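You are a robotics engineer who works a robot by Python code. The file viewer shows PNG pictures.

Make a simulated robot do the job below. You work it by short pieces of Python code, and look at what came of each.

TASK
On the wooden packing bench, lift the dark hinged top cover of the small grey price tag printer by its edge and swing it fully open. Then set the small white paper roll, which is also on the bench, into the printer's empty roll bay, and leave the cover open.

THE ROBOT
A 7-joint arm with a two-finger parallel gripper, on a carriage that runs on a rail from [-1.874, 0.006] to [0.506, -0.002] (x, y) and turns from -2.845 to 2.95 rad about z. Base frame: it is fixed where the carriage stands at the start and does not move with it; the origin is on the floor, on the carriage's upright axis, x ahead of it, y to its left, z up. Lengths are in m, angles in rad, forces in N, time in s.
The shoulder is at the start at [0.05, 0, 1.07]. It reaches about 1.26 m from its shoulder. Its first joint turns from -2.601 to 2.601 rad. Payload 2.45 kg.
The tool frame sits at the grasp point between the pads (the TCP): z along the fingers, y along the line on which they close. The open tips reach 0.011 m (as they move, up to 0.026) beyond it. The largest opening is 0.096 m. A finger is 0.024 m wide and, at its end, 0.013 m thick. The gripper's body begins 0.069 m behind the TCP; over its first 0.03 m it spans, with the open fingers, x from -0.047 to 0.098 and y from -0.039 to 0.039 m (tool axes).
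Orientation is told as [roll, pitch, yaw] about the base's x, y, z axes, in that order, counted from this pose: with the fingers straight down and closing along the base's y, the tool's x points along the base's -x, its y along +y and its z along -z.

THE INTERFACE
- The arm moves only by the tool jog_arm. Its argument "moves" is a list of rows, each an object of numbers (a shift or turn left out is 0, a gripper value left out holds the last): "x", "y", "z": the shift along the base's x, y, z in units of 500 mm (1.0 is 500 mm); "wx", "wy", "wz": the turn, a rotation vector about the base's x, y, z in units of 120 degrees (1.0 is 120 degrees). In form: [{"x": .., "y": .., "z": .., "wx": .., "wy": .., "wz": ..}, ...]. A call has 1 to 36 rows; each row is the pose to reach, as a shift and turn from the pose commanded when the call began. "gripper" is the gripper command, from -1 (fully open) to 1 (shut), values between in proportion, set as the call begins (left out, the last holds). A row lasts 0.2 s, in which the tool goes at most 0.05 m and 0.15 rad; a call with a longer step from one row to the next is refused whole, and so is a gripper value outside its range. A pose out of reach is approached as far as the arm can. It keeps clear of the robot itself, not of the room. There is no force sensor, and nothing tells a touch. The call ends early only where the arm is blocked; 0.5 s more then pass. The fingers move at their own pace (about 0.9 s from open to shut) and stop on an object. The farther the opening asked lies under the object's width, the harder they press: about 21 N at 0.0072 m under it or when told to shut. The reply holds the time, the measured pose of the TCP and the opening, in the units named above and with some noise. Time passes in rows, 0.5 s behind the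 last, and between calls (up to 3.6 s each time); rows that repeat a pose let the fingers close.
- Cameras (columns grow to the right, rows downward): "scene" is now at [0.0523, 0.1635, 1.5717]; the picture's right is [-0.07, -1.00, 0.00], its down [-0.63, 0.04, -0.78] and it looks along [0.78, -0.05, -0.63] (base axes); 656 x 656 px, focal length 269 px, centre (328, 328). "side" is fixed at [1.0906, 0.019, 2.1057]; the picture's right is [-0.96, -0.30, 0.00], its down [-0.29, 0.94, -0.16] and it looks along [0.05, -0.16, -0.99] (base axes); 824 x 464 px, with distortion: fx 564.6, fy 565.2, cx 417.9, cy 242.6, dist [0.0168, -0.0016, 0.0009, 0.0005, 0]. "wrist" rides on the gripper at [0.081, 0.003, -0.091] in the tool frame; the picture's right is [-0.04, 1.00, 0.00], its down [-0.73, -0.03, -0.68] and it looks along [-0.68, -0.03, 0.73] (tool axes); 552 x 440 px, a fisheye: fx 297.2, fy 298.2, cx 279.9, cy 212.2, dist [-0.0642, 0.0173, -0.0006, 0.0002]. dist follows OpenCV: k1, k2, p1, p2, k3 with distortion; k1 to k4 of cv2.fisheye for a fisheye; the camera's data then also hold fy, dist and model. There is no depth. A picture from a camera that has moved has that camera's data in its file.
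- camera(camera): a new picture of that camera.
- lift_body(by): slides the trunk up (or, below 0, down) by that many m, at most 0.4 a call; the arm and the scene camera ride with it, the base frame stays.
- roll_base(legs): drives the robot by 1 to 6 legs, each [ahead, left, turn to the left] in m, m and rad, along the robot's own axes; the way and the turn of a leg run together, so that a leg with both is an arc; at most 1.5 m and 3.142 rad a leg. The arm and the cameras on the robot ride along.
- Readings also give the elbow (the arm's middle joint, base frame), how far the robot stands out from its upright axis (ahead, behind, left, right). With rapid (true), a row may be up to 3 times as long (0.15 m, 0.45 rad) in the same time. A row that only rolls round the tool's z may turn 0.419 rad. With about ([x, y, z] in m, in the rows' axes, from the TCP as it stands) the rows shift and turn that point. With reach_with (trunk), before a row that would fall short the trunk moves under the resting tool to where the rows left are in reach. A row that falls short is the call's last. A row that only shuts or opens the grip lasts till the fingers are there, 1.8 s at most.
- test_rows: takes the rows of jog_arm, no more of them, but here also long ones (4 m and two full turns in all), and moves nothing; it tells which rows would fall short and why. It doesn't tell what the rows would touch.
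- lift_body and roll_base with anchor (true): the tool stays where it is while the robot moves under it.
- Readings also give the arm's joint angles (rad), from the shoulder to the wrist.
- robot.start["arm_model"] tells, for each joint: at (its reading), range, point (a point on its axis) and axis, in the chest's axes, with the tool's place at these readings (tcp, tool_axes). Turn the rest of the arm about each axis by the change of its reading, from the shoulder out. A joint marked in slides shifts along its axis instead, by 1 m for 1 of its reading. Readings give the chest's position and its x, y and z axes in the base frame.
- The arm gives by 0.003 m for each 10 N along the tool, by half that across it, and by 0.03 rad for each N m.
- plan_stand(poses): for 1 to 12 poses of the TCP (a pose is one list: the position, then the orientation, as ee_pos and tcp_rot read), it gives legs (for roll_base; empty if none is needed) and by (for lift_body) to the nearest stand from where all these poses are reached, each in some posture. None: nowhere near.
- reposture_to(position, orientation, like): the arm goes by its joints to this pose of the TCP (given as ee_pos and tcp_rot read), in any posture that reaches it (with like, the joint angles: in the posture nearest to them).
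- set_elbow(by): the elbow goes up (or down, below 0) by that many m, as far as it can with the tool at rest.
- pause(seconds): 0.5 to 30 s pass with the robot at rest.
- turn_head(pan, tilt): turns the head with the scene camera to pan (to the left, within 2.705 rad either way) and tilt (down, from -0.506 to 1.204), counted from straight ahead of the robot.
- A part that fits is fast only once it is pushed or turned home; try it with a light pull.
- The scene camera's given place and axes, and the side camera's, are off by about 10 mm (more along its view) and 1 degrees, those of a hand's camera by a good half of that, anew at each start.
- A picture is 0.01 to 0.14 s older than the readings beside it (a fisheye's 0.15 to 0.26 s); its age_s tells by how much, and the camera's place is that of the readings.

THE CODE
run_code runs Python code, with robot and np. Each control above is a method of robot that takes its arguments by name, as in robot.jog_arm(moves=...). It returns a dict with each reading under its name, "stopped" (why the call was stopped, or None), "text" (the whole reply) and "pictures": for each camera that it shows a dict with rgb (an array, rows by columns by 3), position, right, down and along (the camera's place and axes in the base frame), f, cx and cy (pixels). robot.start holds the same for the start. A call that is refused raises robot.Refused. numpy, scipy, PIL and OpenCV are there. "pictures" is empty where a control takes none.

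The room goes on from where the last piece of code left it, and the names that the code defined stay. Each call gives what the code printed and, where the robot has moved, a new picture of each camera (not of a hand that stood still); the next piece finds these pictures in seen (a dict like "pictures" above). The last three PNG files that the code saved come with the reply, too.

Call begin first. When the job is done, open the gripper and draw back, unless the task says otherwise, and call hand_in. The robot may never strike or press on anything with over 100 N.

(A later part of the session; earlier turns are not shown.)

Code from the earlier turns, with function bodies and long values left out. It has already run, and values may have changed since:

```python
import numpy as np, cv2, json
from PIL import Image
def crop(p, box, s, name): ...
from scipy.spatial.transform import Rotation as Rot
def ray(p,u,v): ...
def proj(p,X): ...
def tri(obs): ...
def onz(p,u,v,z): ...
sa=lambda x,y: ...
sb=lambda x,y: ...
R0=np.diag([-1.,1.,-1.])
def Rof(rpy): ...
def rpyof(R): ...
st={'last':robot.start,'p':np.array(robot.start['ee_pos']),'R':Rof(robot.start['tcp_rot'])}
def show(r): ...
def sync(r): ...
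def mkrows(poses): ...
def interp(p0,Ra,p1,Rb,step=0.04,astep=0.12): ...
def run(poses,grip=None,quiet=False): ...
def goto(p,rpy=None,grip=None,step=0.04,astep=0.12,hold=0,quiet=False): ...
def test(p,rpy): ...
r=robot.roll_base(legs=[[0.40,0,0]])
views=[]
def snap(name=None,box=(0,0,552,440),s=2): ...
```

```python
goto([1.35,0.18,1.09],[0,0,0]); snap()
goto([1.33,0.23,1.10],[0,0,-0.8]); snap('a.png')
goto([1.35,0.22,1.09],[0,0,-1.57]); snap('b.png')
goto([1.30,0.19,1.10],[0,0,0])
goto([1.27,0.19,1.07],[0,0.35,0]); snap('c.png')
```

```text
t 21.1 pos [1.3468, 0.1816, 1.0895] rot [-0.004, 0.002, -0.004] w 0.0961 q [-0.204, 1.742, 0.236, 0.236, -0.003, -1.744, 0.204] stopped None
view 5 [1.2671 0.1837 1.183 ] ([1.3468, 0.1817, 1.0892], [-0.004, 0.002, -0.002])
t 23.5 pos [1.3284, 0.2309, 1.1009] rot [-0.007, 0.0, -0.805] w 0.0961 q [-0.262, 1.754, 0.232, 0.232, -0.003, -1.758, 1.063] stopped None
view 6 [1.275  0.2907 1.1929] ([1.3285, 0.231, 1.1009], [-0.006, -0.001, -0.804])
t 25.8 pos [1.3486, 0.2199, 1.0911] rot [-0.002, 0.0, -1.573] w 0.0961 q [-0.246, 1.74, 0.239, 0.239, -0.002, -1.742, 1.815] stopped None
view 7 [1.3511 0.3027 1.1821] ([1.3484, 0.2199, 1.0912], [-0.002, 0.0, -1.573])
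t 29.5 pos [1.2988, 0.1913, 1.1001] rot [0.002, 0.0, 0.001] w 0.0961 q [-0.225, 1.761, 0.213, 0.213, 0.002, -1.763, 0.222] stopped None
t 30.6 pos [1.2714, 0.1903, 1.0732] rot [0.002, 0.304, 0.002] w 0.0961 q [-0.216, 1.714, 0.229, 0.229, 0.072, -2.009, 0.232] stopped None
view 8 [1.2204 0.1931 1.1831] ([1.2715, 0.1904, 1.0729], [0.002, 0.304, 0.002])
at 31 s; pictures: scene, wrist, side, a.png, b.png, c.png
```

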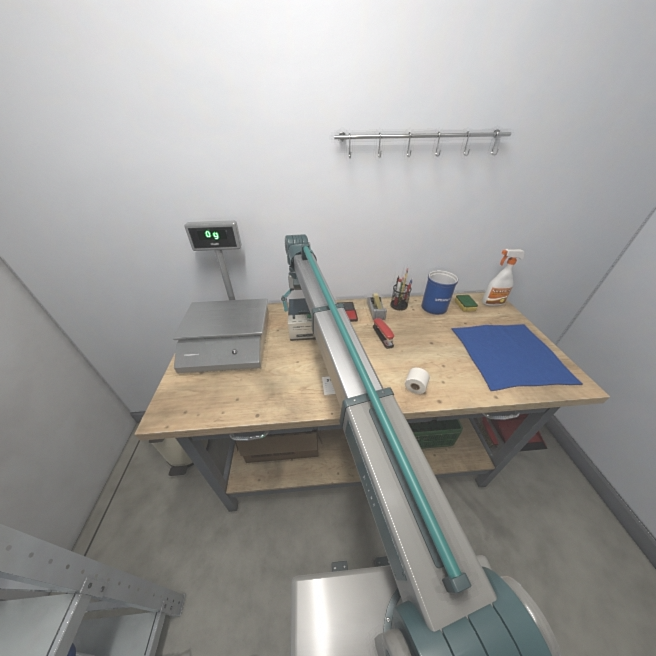

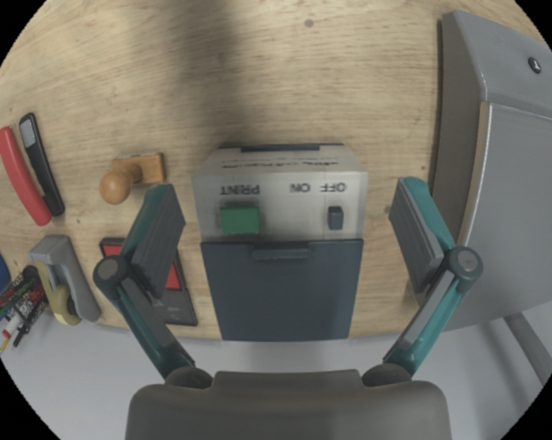

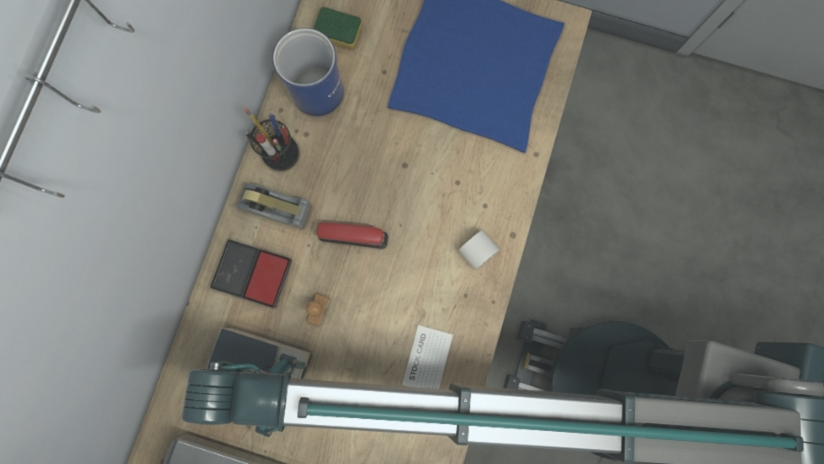

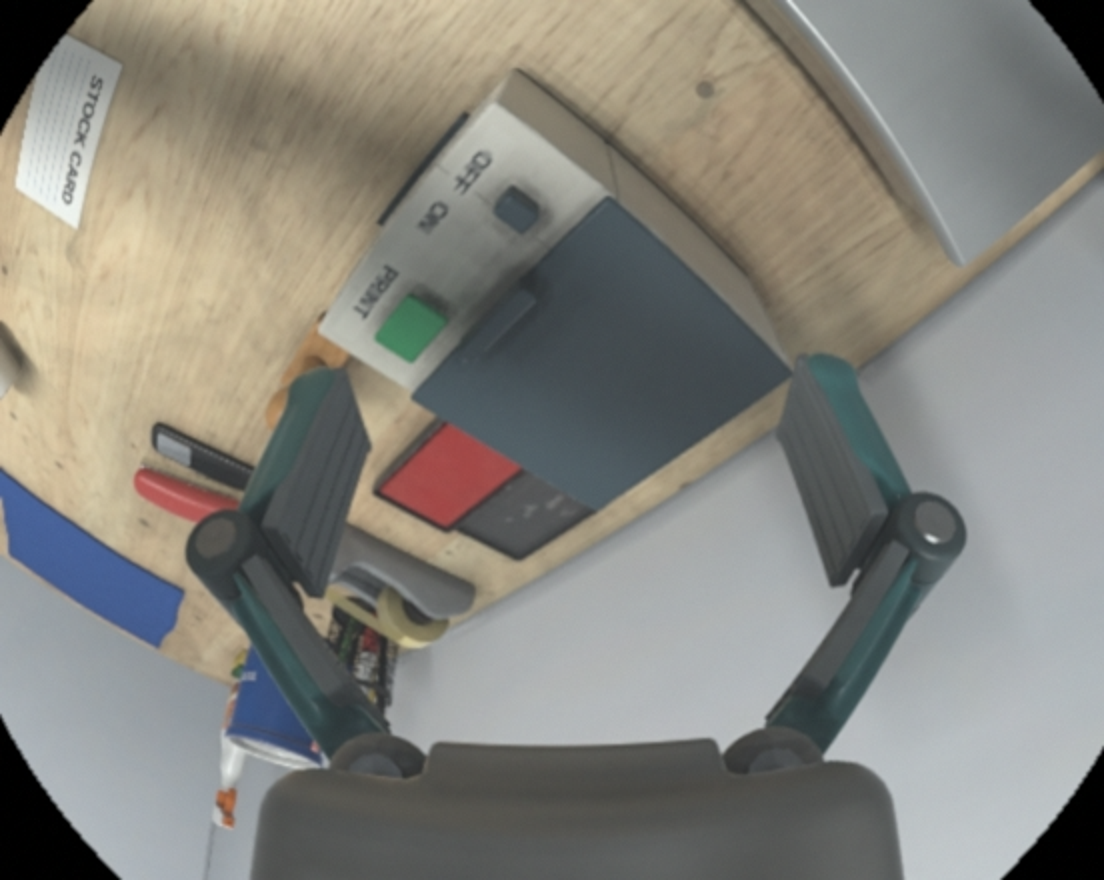

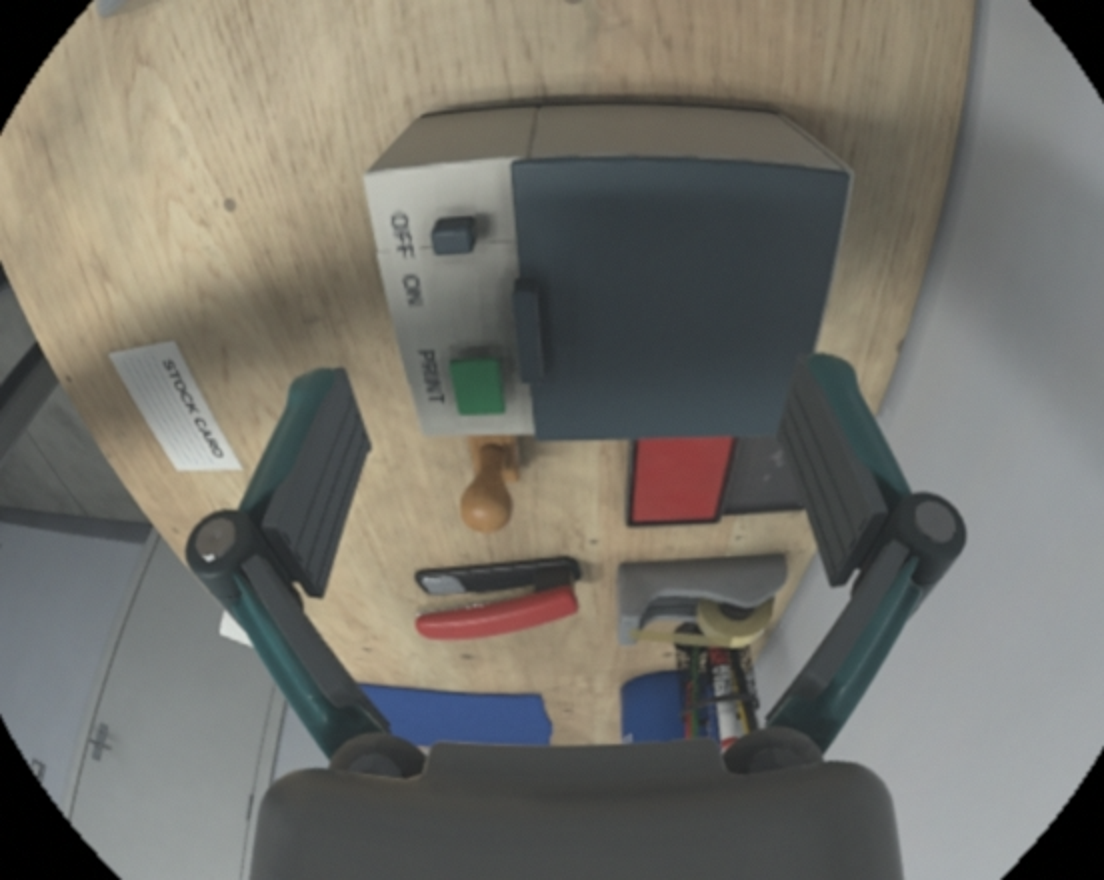

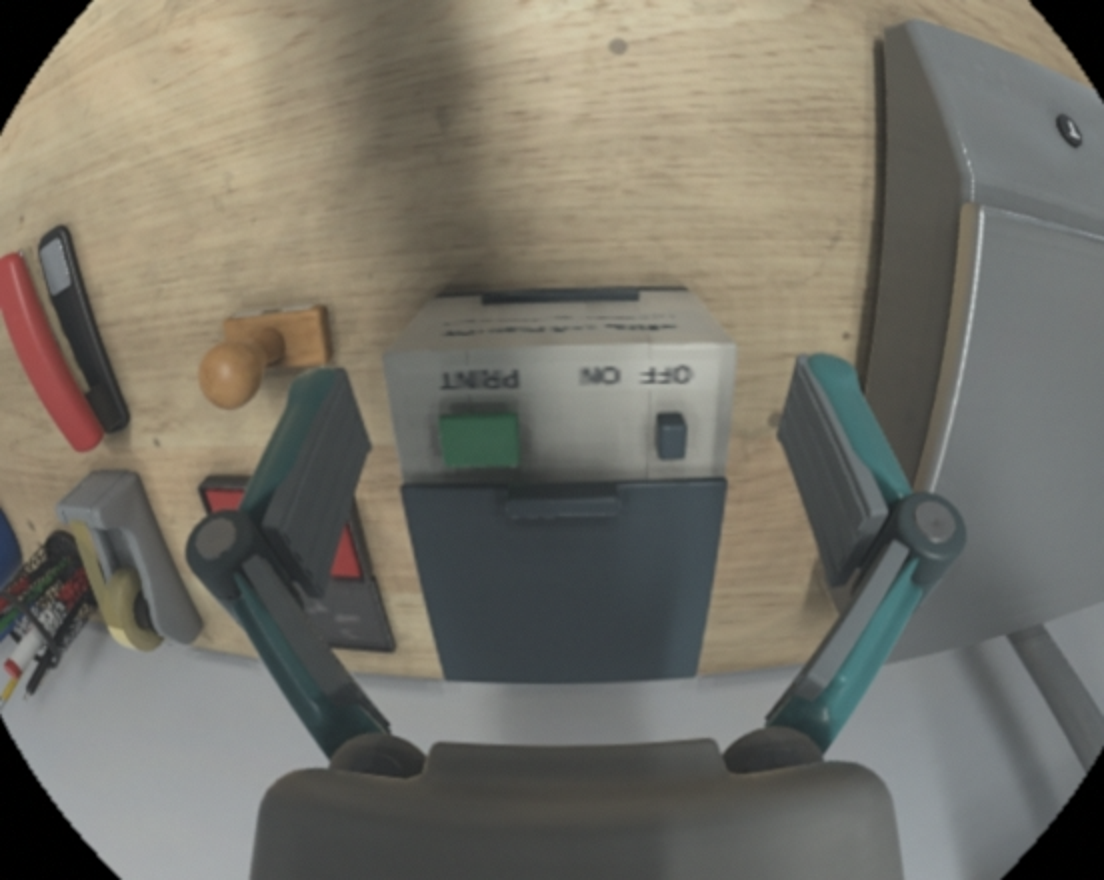

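```python
from scipy.optimize import least_squares
obs={
'CFR':{1:(482,424),2:(386,357),3:(550,216),4:(627,208),6:(411,398),7:(536,438),8:(402,486)},
'CFL':{1:(727,418),2:(736,348),3:(752,401),4:(620,491),6:(609,196),7:(513,162),8:(726,479)},
'CBR':{1:(504,556),2:(439,548),3:(376,397),4:(271,241),6:(597,511),8:(444,681),0:(733,544)},
'CBL':{1:(698,550),2:(696,544),3:(574,518),6:(792,373),7:(847,173),8:(697,677)},
'BFR':{1:(471,333),2:(360,220),4:(784,208),6:(319,331),7:(423,433),8:(386,354)},
'BFL':{1:(742,328),2:(752,208),3:(839,331),4:(737,477),7:(365,175),8:(735,345),0:(935,378)},
'k1':{1:(769,344),2:(785,274),6:(705,89),8:(775,421)},
'k2':{0:(883,160),1:(654,39),3:(904,78),4:(897,308),7:(230,205),8:(618,46)},
'green':{1:(546,396),2:(468,309),3:(659,241),4:(690,310),6:(410,329),7:(477,387),8:(480,441)},
'k3':{3:(463,186),4:(492,97)},
'card1':{0:(781,26),4:(1034,197),6:(122,64),7:(176,342)},
'card2':{0:(569,19),6:(77,228),7:(241,469)},
'stamp':{0:(629,367),1:(318,334),2:(198,255),7:(486,505),8:(230,375)},
}
def corr(p,m,d=None):
    Rc=np.stack([p['right'],p['down'],p['along']],1)
    q=dict(p); pos=np.array(p['position'])+Rc@m[:3]; R=Rc@Rot.from_rotvec(m[3:6]).as_matrix()
    if d is not None:
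        pos=pos+d[:3]; R=Rot.from_rotvec(d[3:]).as_matrix()@R
    q['position']=pos;q['right'],q['down'],q['along']=R.T
    return q
names=list(obs); nv=9
X0=np.array([tri([(views[i],u/2-.5,v/2-.5) for i,(u,v) in obs[n].items()])[0] for n in names])
def res(x):
    m=x[:6];D=x[6:6+6*nv].reshape(nv,6);X=x[6+6*nv:].reshape(-1,3);out=[]
    cs=[corr(views[i],m,D[i]) for i in range(nv)]
    for n,Xn in zip(names,X):
        for i,(u,v) in obs[n].items():
            out+=list((proj(cs[i],Xn)[0]-[u/2-.5,v/2-.5])/0.6)
    out+=list(m[:3]/0.005)+list(m[3:]/0.01)+list((D[:,:3]/0.0005).ravel())+list((D[:,3:]/0.0015).ravel())
    return np.array(out)
sol=least_squares(res,np.r_[np.zeros(6+6*nv),X0.ravel()],loss='soft_l1',x_scale=0.001)
M=sol.x[:6];D=sol.x[6:6+6*nv].reshape(nv,6);X=sol.x[6+6*nv:].reshape(-1,3)
print('mount',M,'rms',np.sqrt(np.mean(sol.fun**2)))
cov=np.linalg.inv(sol.jac.T@sol.jac);print('sd',np.sqrt(np.diag(cov))[:6],np.sqrt(np.diag(cov))[6+6*nv:6+6*nv+3])
for n,a,b in zip(names,X,X0): print(n,a,b)
CV=[corr(views[i],M,D[i]) for i in range(nv)]
def zoom(p,c,h=40,s=10,g=1.0):
    u,v=int(c[0]),int(c[1]); im=np.array(Image.fromarray(p['rgb']).crop((u-h,v-h,u+h,v+h)).resize((2*h*s,2*h*s),Image.BICUBIC)).astype(float)
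    return np.clip(im*g,0,255).astype(np.uint8)
ims=[]
for i in [2,4,7,5,3,6]:
    c=proj(CV[i],(X[0]+X[1])/2+[0.003,0,0.005])[0]; print(i,int(c[0])-40,int(c[1])-40)
    ims.append(zoom(views[i],c,40,6,2.2))
Image.fromarray(np.vstack([np.hstack(ims[:3]),np.hstack(ims[3:])])).save('a.png')
```

```text
mount [-0.0021 -0.0029 -0.0007 -0.0072 -0.0033 -0.0002] rms 0.5783161773029161
sd [0.0007 0.0016 0.0019 0.0026 0.0027 0.0032] [0.0005 0.0006 0.0024]
CFR [1.3306 0.124  0.9976] [1.3309 0.1266 0.9995]
CFL [1.3312 0.2465 0.9979] [1.331  0.2477 1.0007]
CBR [1.4436 0.1228 0.9986] [1.443  0.1259 0.9992]
CBL [1.4448 0.2463 0.9981] [1.4443 0.2481 0.9998]
BFR [1.2796 0.1246 0.9929] [1.2808 0.127  0.9953]
BFL [1.28   0.2464 0.994 ] [1.2796 0.2478 0.9963]
k1 [1.3538 0.3003 0.9021] [1.3551 0.3029 0.9026]
k2 [1.161  0.216  0.9023] [1.1607 0.2177 0.9042]
green [1.31   0.1571 1.002 ] [1.3104 0.1593 1.0041]
k3 [1.3785 0.105  0.9026] [1.3748 0.1062 0.9074]
card1 [1.0786 0.131  0.904 ] [1.08   0.1317 0.9058]
card2 [1.0822 0.0046 0.9032] [1.0842 0.0058 0.9023]
stamp [1.2936 0.0349 0.9632] [1.2956 0.0373 0.9622]
2 239 142
4 267 150
7 226 122
5 252 58
3 290 124
6 210 118
at 31 s; pictures: a.png
```

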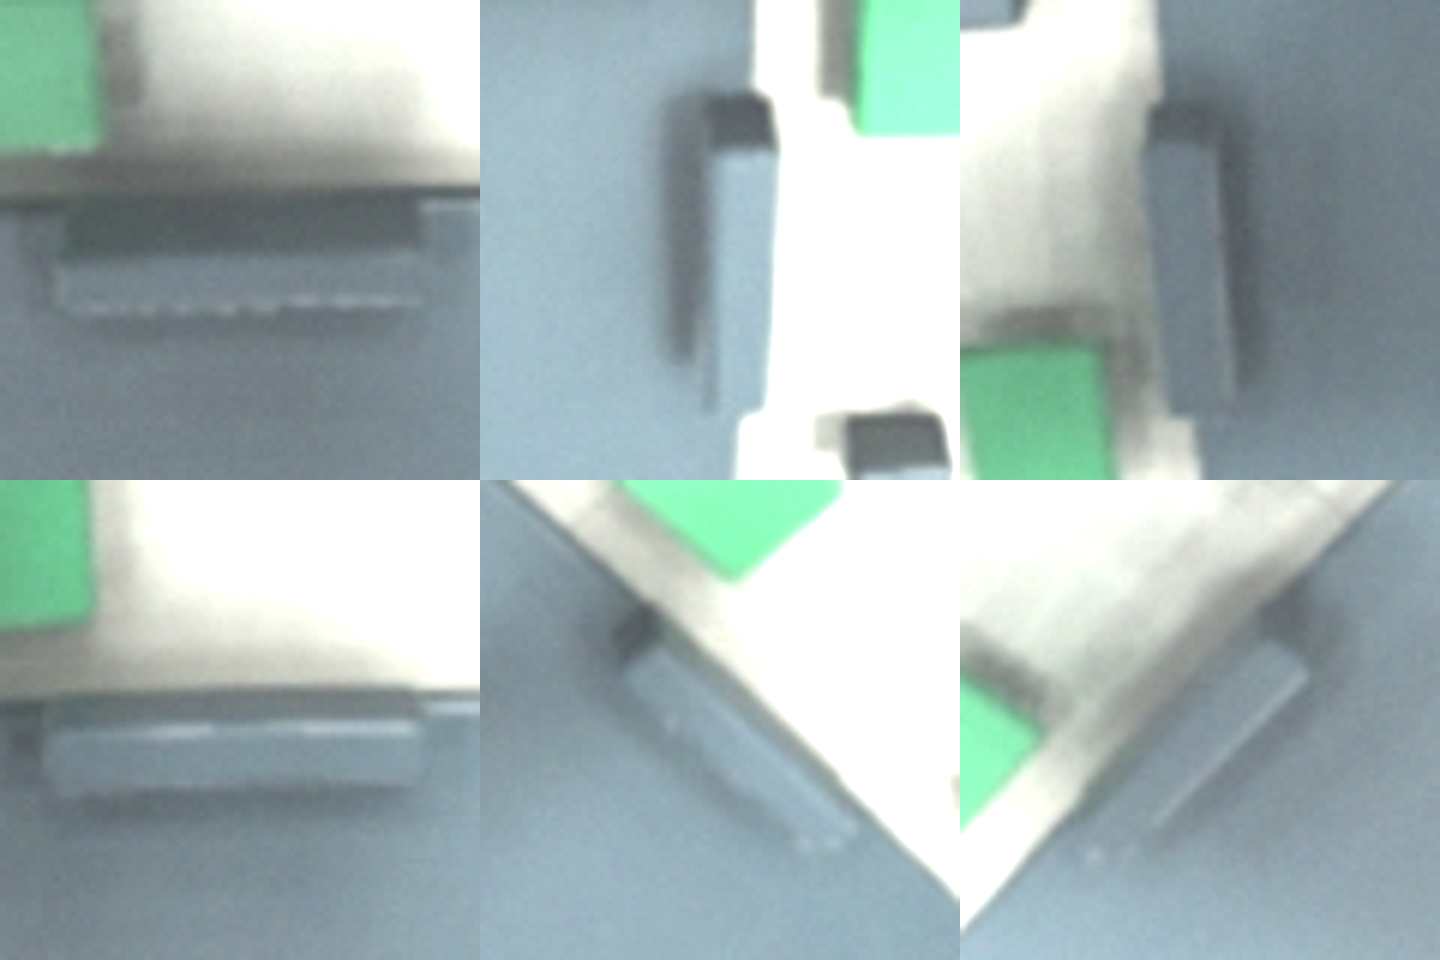

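```python
off={2:(239,142),4:(267,150),7:(226,122),5:(252,58)}
def o(i,x,y): return (CV[i],off[i][0]+x/6-.5,off[i][1]+y/6-.5)
T={'FR':tri([o(2,55,258),o(4,298,148),o(7,207,418),o(5,42,250)]),
'FL':tri([o(2,422,250),o(4,285,412),o(7,183,145),o(5,425,240)]),
'BR':tri([o(2,62,315),o(4,230,150),o(7,275,415),o(5,50,318)]),
'BL':tri([o(2,422,305),o(4,228,412),o(7,262,142),o(5,420,305)])}
for k,v in T.items(): print(k,v[0],np.round(v[1],4))
# green button corners, switch
h=lambda i,u,v:(CV[i],u/2-.5,v/2-.5)
print('green back-left',tri([h(2,512,335),h(3,665,281),h(4,660,346),h(6,445,321),h(7,501,359)]))
print('switch top',tri([h(2,679,310),h(3,763,357),h(4,674,462),h(6,515,212),h(7,450,241)]))
# wall foot
for i,u,v in [(1,400,541),(1,780,533),(2,400,535),(2,780,527),(7,960,150)]:
    print('wall',onz(CV[i],u/2,v/2,0.9025))
# tool-frame camera
p=views[5];Rt=Rof(p['ee'][1]);pc=corr(p,M)
TC=dict(pc);TC['position']=Rt.T@(pc['position']-p['ee'][0])
for k in ['right','down','along']:TC[k]=Rt.T@pc[k]
print(TC['position'],TC['right'],TC['down'],TC['along'])
for n,(u,v),y in [('L near tip',(345,369),-0.048),('L far tip',(372,446),-0.048),('R near tip',(798,357),0.048),('R far tip',(778,432),0.048),('L near top',(268,540),-0.048),('L far top',(321,596),-0.048)]:
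    a,d=ray(TC,u/2-.5,v/2-.5);print(n,a+d*(y-a[1])/d[1])
```

```text
FR [1.3289 0.1652 1.0111] [0.0006 0.0006 0.0008 0.0011]
FL [1.3294 0.2041 1.0105] [0.0003 0.0003 0.0007 0.0009]
BR [1.3367 0.1653 1.0111] [0.0006 0.0005 0.0004 0.001 ]
BL [1.3371 0.2039 1.0103] [0.0006 0.0008 0.0005 0.001 ]
green back-left (array([1.3196, 0.1703, 1.0027]), [0.0008544865012951302, 0.0005953220175095616, 0.00031822100714384914, 0.0013497838973253462, 0.0012109335739385655])
switch top (array([1.3104, 0.2231, 1.006 ]), [0.00012779922403682268, 0.001137558388800426, 0.0007095564409177674, 0.0007513701587808832, 0.0012187310198135451])
wall [1.5622 0.0076 0.9025]
wall [1.5686 0.3596 0.9025]
wall [1.5649 0.0547 0.9025]
wall [1.5696 0.3459 0.9025]
wall [1.5692 0.2417 0.9025]
[ 0.0826 -0.0005 -0.0922] [-0.0435  0.9991  0.0025] [-0.7277 -0.03   -0.6852] [-0.6845 -0.0317  0.7283]
L near tip [ 0.0143 -0.048  -0.0008]
L far tip [-0.0083 -0.048  -0.0005]
R near tip [0.0082 0.048  0.0065]
R far tip [-0.0149  0.048   0.0068]
L near top [ 0.0172 -0.048  -0.046 ]
L far top [-0.0044 -0.048  -0.0427]
at 31 s; pictures: none, as the robot has not moved
```

```python
sync(robot.pause(seconds=0.5))
goto([1.22,0.185,1.10],[0,0,0])
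r=robot.roll_base(legs=[[0.07,0,0]]); sync(r); print(r['text'])
goto([1.27,0.185,1.10],[0,-0.7,0]); snap('a.png')
goto([1.22,0.185,1.12],[0,-1.0,0]); snap('b.png')
goto([1.29,0.185,1.06],[0,-0.7,0],grip=0.2,hold=3); snap('c.png')
```

```text
t 32.7 pos [1.2209, 0.1849, 1.0982] rot [-0.002, 0.0, 0.003] w 0.0961 q [-0.243, 1.777, 0.175, 0.175, -0.002, -1.778, 0.236] stopped None
time: 34.1
ee_pos: [1.289, 0.1853, 1.0983]
tcp_rot: [0.0, 0.001, 0.003]
gripper_width: 0.0961
joint angles: [-0.243, 1.778, 0.175, 0.175, -0.002, -1.78, 0.236]
elbow: [1.1956, 0.168, 1.2962]
trunk travel left (down, up): [-0.654, 0.056]
robot x, y, heading: [0.4667, -0.0036, -0.005]
stands out: [0.867, 2.553, 0.3, 0.218]
chest position: [0.4694, -0.0011, 1.1488]
chest axes: [[1.0, -0.0033, 0.0003], [0.0033, 1.0, 0.0], [-0.0003, 0.0, 1.0]]
head pan, tilt: [-0.066, 0.679]
t 35.9 pos [1.2729, 0.1861, 1.1004] rot [0.001, -0.698, -0.001] w 0.0961 q [-0.3, 1.752, 0.096, 0.096, -0.213, -1.087, 0.33] stopped None
view 9 [1.1509 0.1882 1.1192] ([1.2727, 0.186, 1.1003], [0.001, -0.696, 0.001])
t 37.4 pos [1.2207, 0.1858, 1.1229] rot [0.0, -0.998, -0.003] w 0.0961 q [-0.349, 1.731, 0.049, 0.049, -0.408, -0.806, 0.485] stopped None
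view 10 [1.0997 0.1873 1.1043] ([1.2208, 0.1858, 1.1229], [0.002, -0.998, -0.004])
t 39.1 pos [1.2898, 0.1855, 1.0603] rot [-0.005, -0.701, 0.0] w 0.0384 q [-0.291, 1.688, 0.101, 0.101, -0.223, -1.021, 0.34] stopped None
view 11 [1.1696 0.1886 1.0777] ([1.2898, 0.1855, 1.0606], [-0.005, -0.701, -0.002])
at 40 s; pictures: scene, wrist, side, a.png, b.png, c.png
```

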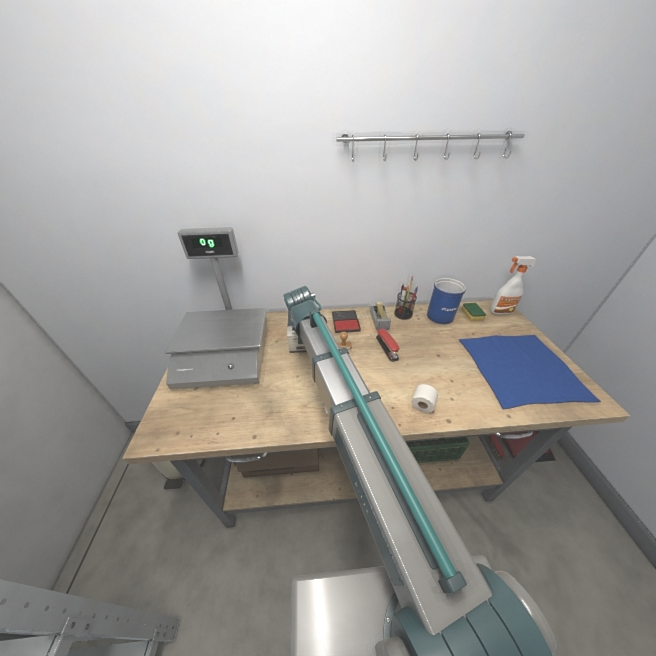

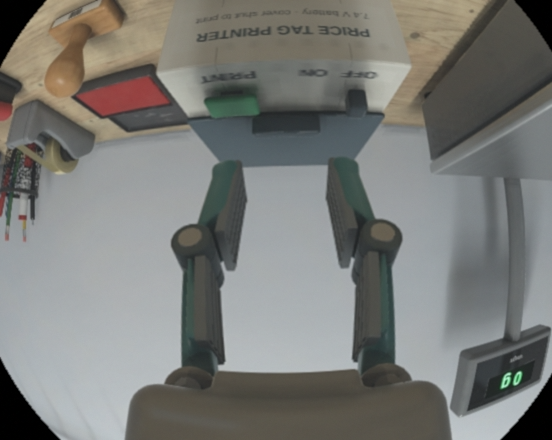

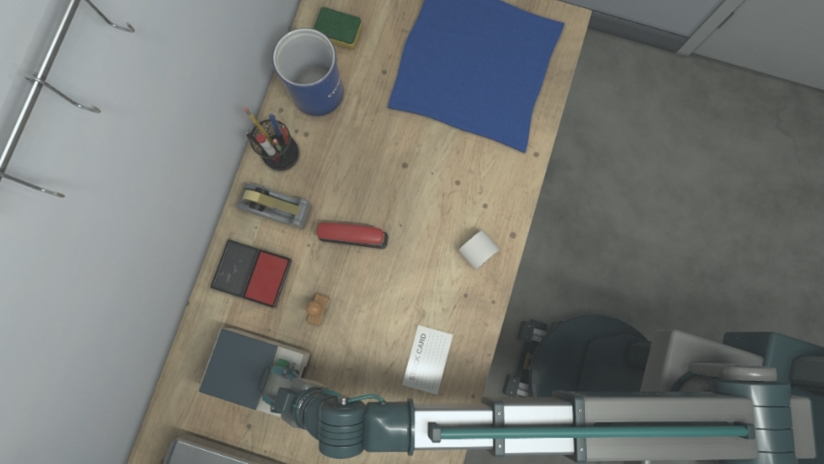

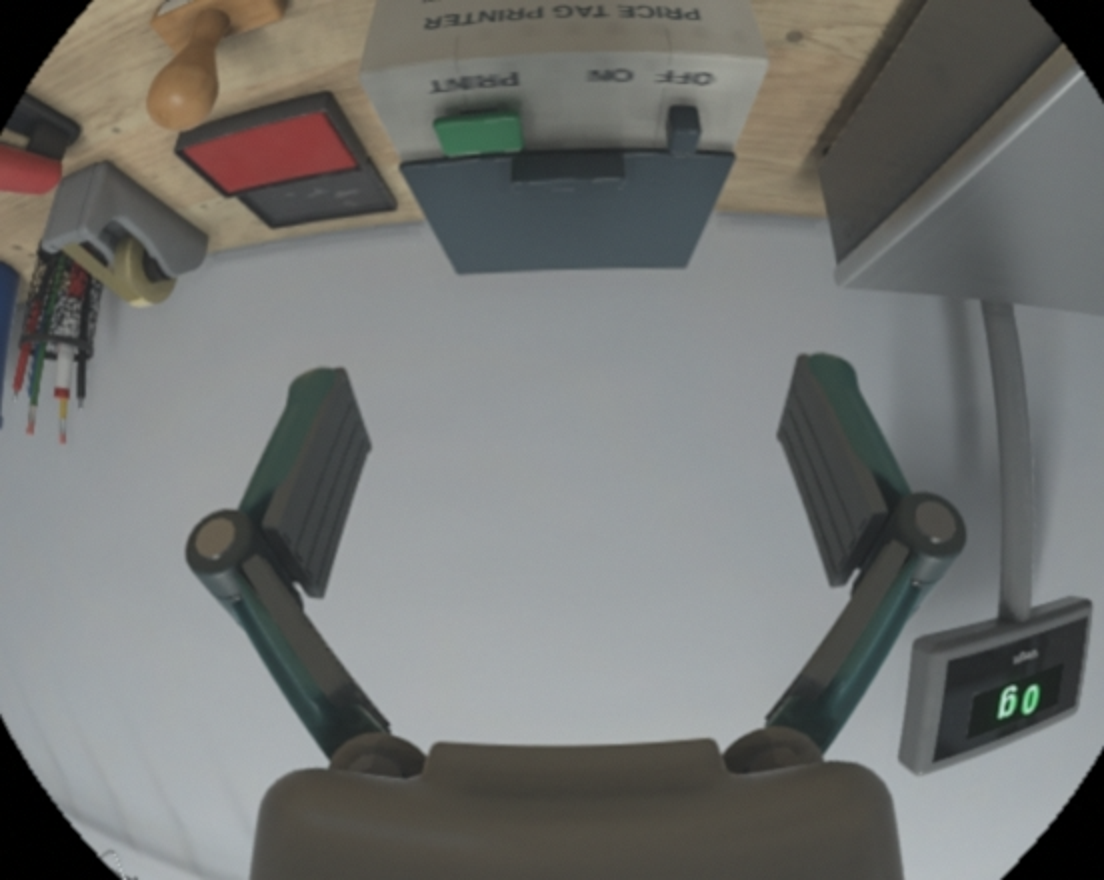

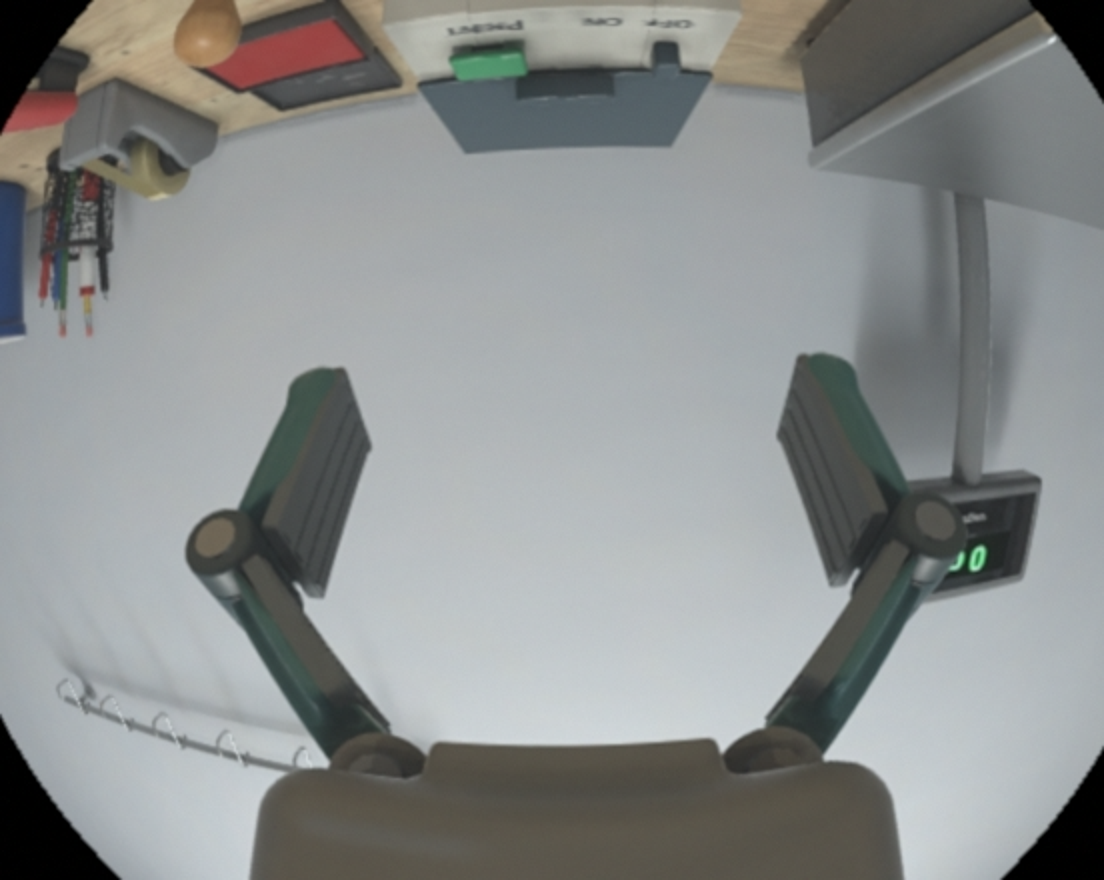

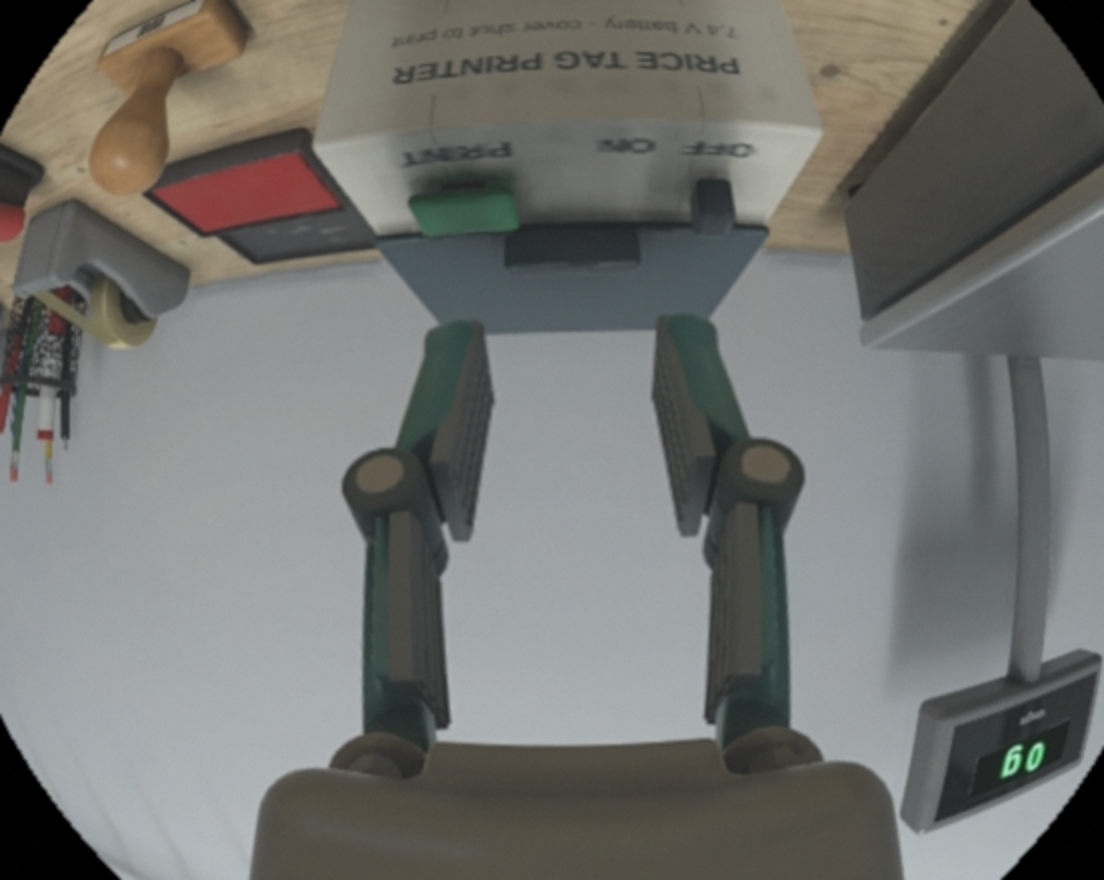

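```python
add={'CFR':{9:(401,165),10:(418,86),11:(375,239)},'CFL':{9:(735,155),10:(713,74),11:(769,229)},
'CBR':{9:(457,274),10:(466,153)},'CBL':{9:(686,267),10:(671,145)},
'BFR':{9:(360,72),11:(312,143)},'BFL':{9:(768,60),10:(741,11),11:(823,130)},
'k1':{9:(794,37),11:(830,71)},'stamp':{9:(181,96),10:(206,36),11:(126,158)}}
for k in add: obs[k].update(add[k])
nv=12
X0=X.copy()
# pad corners (inner face): open / 0.0384
pads=[((345,369),(798,357),0.0961),((372,446),(778,432),0.0961),((484,323),(658,318),0.0384),((495,399),(652,393),0.0384)]
def toolcam(m):
    p=dict(views[5]);Rt=Rof(p['ee'][1])
    # average nominal mount over views
    ps=[];Rs=[]
    for v in views[2:12]:
        Rt=Rof(v['ee'][1]);ps.append(Rt.T@(v['position']-v['ee'][0]));Rs.append(Rt.T@np.stack([v['right'],v['down'],v['along']],1))
    p['position']=np.mean(ps,0);Rm=Rot.from_matrix(Rs).mean().as_matrix();p['right'],p['down'],p['along']=Rm.T
    return p
TC0=toolcam(None);print(TC0['position'])
def res2(x):
    out=list(res(x[:-8]));tc=corr(TC0,x[:6]);Q=x[-8:].reshape(4,2)
    for (L,R_,w),(qx,qz) in zip(pads,Q):
        out+=list((proj(tc,[qx,-w/2,qz])[0]-(np.array(L)/2-.5))/0.8)+list((proj(tc,[qx,w/2,qz])[0]-(np.array(R_)/2-.5))/0.8)
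    return np.array(out)
sol=least_squares(res2,np.r_[np.zeros(6+6*nv),X0.ravel(),[.011,.005,-.011,.005,.011,.02,-.011,.02]],loss='soft_l1',x_scale=0.001)
M=sol.x[:6];D=sol.x[6:6+6*nv].reshape(nv,6);X=sol.x[6+6*nv:-8].reshape(-1,3)
print('mount',M,'rms',np.sqrt(np.mean(sol.fun**2)))
cov=np.linalg.inv(sol.jac.T@sol.jac);print('sd',np.sqrt(np.diag(cov))[:6],np.sqrt(np.diag(cov))[6+6*nv:6+6*nv+3])
for n,a in zip(names,X): print(n,a)
print('pads',sol.x[-8:].reshape(4,2),sol.fun[-16:]);print(D)
TC=corr(TC0,M);print(TC['position'])
CV=[corr(views[i],M,D[i]) for i in range(nv)]
T={'FR':tri([o(2,55,258),o(4,298,148),o(7,207,418),o(5,42,250)]),
'FL':tri([o(2,422,250),o(4,285,412),o(7,183,145),o(5,425,240)]),
'BR':tri([o(2,62,315),o(4,230,150),o(7,275,415),o(5,50,318)]),
'BL':tri([o(2,422,305),o(4,228,412),o(7,262,142),o(5,420,305)])}
for k,v in T.items(): print(k,v[0],np.round(v[1],4))
crop(views[11],(190,90,380,240),7,'a.png')
```

```text
[ 0.0813  0.0025 -0.0917]
mount [-0.0012 -0.0046  0.0006 -0.0072 -0.0063  0.001 ] rms 0.5995921373147726
sd [0.0003 0.0007 0.0008 0.0023 0.0018 0.0019] [0.0004 0.0004 0.0009]
CFR [1.3303 0.1241 0.9949]
CFL [1.3313 0.2469 0.9951]
CBR [1.4441 0.1227 0.9956]
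CBL [1.4453 0.2464 0.9951]
BFR [1.2791 0.1246 0.9902]
BFL [1.2798 0.2471 0.9911]
k1 [1.3537 0.3005 0.8999]
k2 [1.1605 0.2166 0.8995]
green [1.3098 0.1573 0.9993]
k3 [1.3785 0.1048 0.8993]
card1 [1.078  0.1317 0.9014]
card2 [1.0812 0.0052 0.901 ]
stamp [1.2926 0.035  0.9618]
pads [[ 0.0131  0.0069]
 [-0.0098  0.0073]
 [ 0.0132  0.0212]
 [-0.0091  0.0217]] [ 0.395   0.6596  0.3723 -0.688  -0.0036 -0.673   0.0293  0.6618 -0.125
  0.1997 -0.1594 -0.1886  0.1786 -0.3964  0.2337  0.3794]
[[-0.0001  0.0002  0.0001  0.0005  0.      0.0003]
 [-0.0001  0.0003  0.0003  0.0005 -0.0001  0.001 ]
 [-0.0003 -0.0003 -0.0005 -0.0005  0.0009  0.0002]
 [ 0.      0.0002  0.0004  0.001  -0.0003 -0.0014]
 [ 0.0007  0.0001 -0.0008 -0.0009 -0.001  -0.0003]
 [-0.      0.      0.      0.      0.      0.    ]
 [-0.0004  0.0004 -0.0008  0.0011  0.0008  0.0002]
 [-0.     -0.0007  0.0003 -0.002   0.0004  0.0005]
 [ 0.0003 -0.0002  0.0003 -0.0003 -0.0004 -0.0001]
 [-0.0002 -0.0004  0.     -0.0005  0.0001 -0.0005]
 [-0.      0.0005 -0.0002  0.001   0.0003  0.0005]
 [ 0.0006 -0.0002  0.0002  0.0003 -0.0007 -0.0005]]
[ 0.0843  0.0014 -0.0882]
FR [1.3288 0.1655 1.0084] [0.0006 0.0005 0.0007 0.0009]
FL [1.3294 0.2045 1.0079] [0.0003 0.0002 0.0006 0.0008]
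BR [1.3366 0.1655 1.0085] [0.0006 0.0005 0.0004 0.0008]
BL [1.3371 0.2043 1.0076] [0.0005 0.0008 0.0006 0.0008]
at 40 s; pictures: a.png
```

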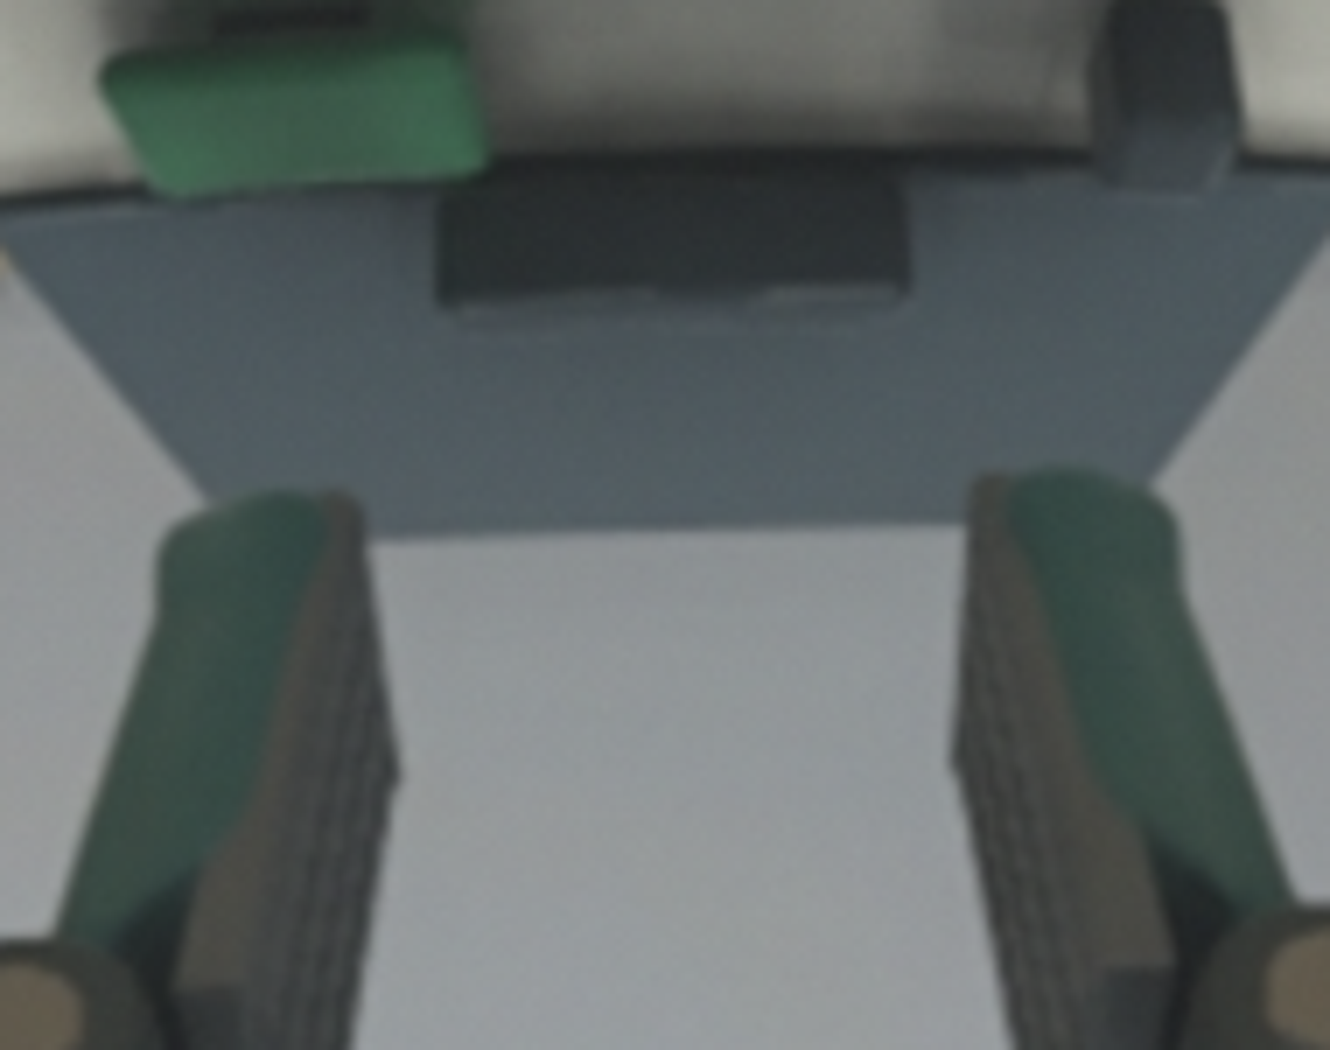

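```python
gw=lambda w:1-w/0.048
YAW=-0.008
def Rp(phi): return Rof([0,phi,YAW])
CORN=np.array([0.012,0,0.024])
def settle(p,R,n=2):
    # move to p, then trim out the steady offset
    r=goto(p,R,step=0.01,hold=1,quiet=True)
    for _ in range(n):
        e=np.array(p)-np.mean([robot.pause(seconds=0.5)['ee_pos'] for _ in range(2)],0)
        if np.linalg.norm(e)<0.0006: break
        goto(st['p']+e,R,hold=1,quiet=True)
    r=robot.pause(seconds=0.5); show(r); st['last']=r; return r
def overlay(p,pts,name,box=(170,70,400,260),s=5,g=1.5,lines=()):
    pc=corr(p,M)
    im=np.clip(np.array(Image.fromarray(p['rgb']).crop(box).resize(((box[2]-box[0])*s,(box[3]-box[1])*s),Image.BICUBIC))*float(g),0,255).astype(np.uint8)
    uv=(proj(pc,pts)+.5-np.array(box[:2]))*s
    for u,v in uv: cv2.circle(im,(int(u),int(v)),3,(255,0,0),-1)
    Image.fromarray(im).save(name)
tabpts=[T[k][0] for k in T]+[[1.329,0.165,0.995],[1.3295,0.205,0.995]]+list(X[:4])
R=Rp(-0.7); pg=np.array([1.3335,0.185,0.9975])-R@CORN; print(pg)
goto(pg+[0,0,0.03],R,grip=gw(0.056),step=0.02,hold=2)
settle(pg+[0,0,0.010],R); p=snap(); overlay(p,tabpts,'a.png')
```

```text
[1.3272 0.1851 1.0236]
t 40.6 pos [1.328, 0.1853, 1.0539] rot [-0.005, -0.701, -0.007] w 0.0554 q [-0.279, 1.672, 0.119, 0.119, -0.223, -1.004, 0.34] stopped None
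t 45.1 pos [1.3263, 0.1853, 1.0339] rot [-0.006, -0.701, -0.007] w 0.0554 q [-0.279, 1.642, 0.119, 0.119, -0.227, -0.976, 0.349] stopped None
view 12 [1.2072 0.1888 1.0512] ([1.3263, 0.1853, 1.0339], [-0.006, -0.701, -0.007])
at 46 s; pictures: scene, wrist, side, a.png
```

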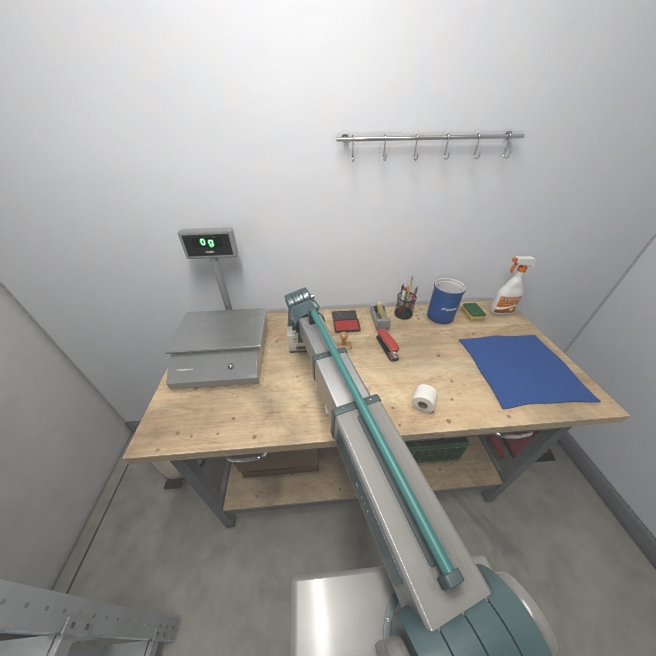

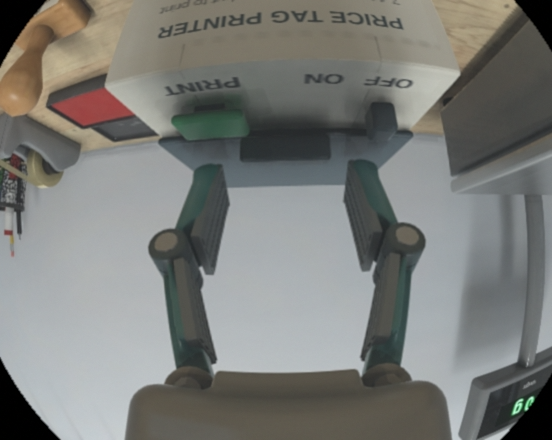

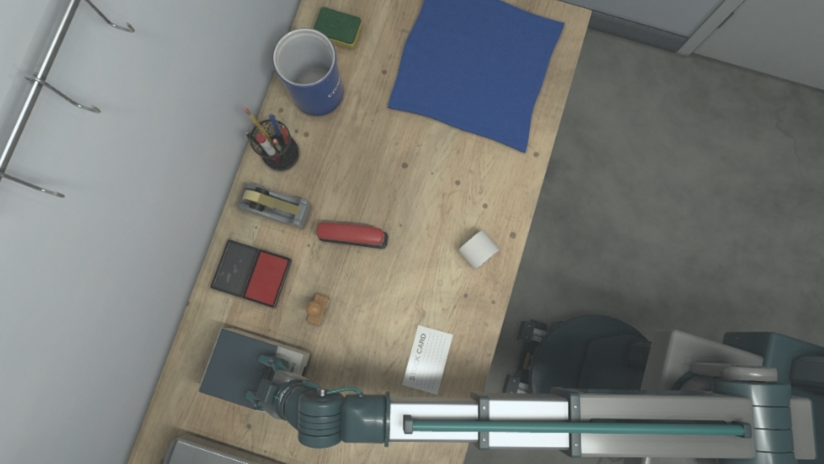

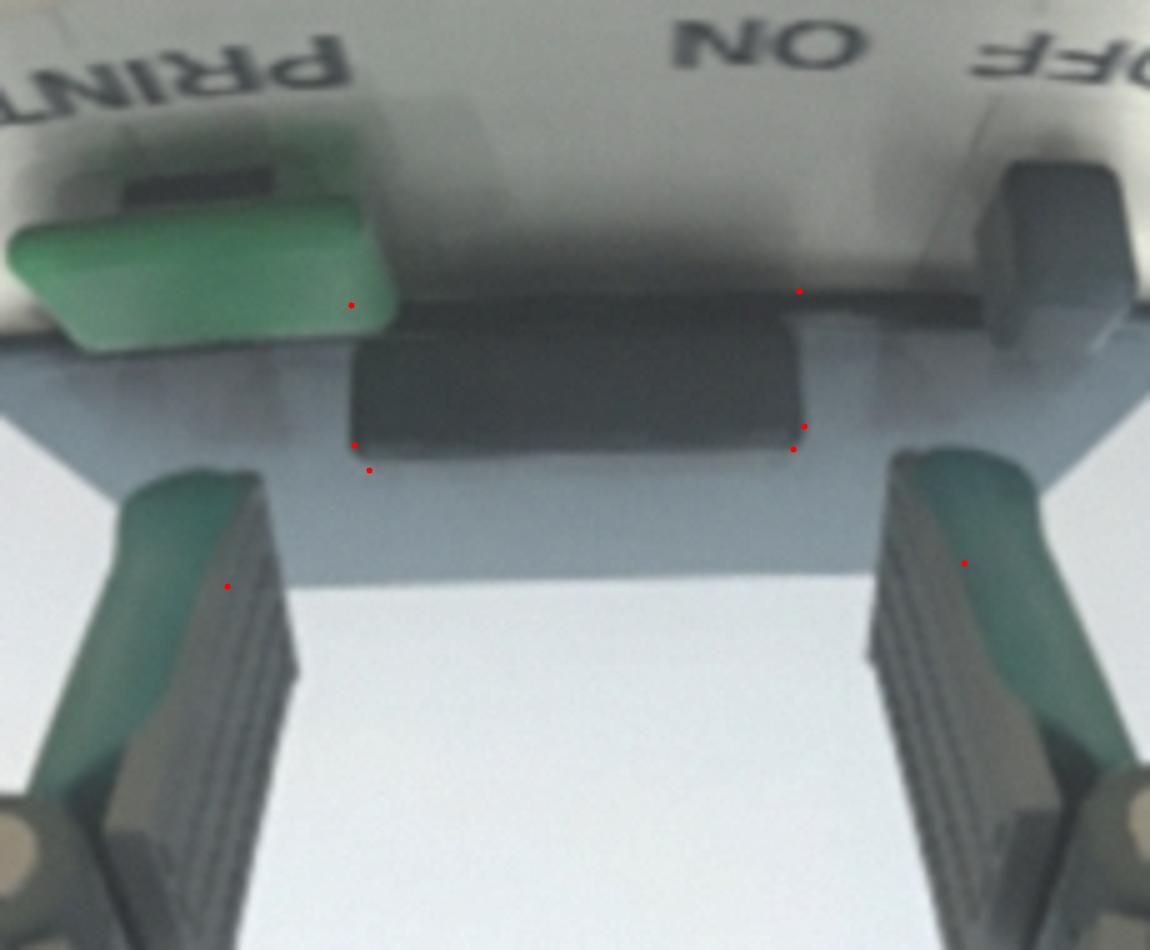

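```python
goto(st['p']+[0.0005,0,-0.0105],R,step=0.005,hold=1)
p=snap(); overlay(p,tabpts,'a.png')
r=run([(st['p'],st['R'])]*5,grip=gw(0.044))
r=run([(st['p'],st['R'])]*5,grip=gw(0.034))
p=snap(); overlay(p,tabpts,'b.png'); print(st['p'])
```

```text
t 46.6 pos [1.3278, 0.1852, 1.023] rot [-0.004, -0.702, -0.006] w 0.0554 q [-0.279, 1.628, 0.119, 0.119, -0.229, -0.962, 0.353] stopped None
view 13 [1.2077 0.1897 1.0417] ([1.3277, 0.1852, 1.023], [-0.007, -0.702, -0.007])
t 48.4 pos [1.3271, 0.1848, 1.0232] rot [-0.004, -0.701, -0.009] w 0.0438 q [-0.279, 1.628, 0.119, 0.119, -0.227, -0.96, 0.353] stopped None
t 50.0 pos [1.3272, 0.1848, 1.0236] rot [-0.002, -0.703, -0.01] w 0.0398 q [-0.279, 1.628, 0.119, 0.119, -0.225, -0.958, 0.351] stopped None
view 14 [1.2064 0.1897 1.0424] ([1.3272, 0.1848, 1.0236], [-0.002, -0.703, -0.01])
[1.3275 0.1856 1.0225]
at 51 s; pictures: scene, wrist, side, a.png, b.png
```

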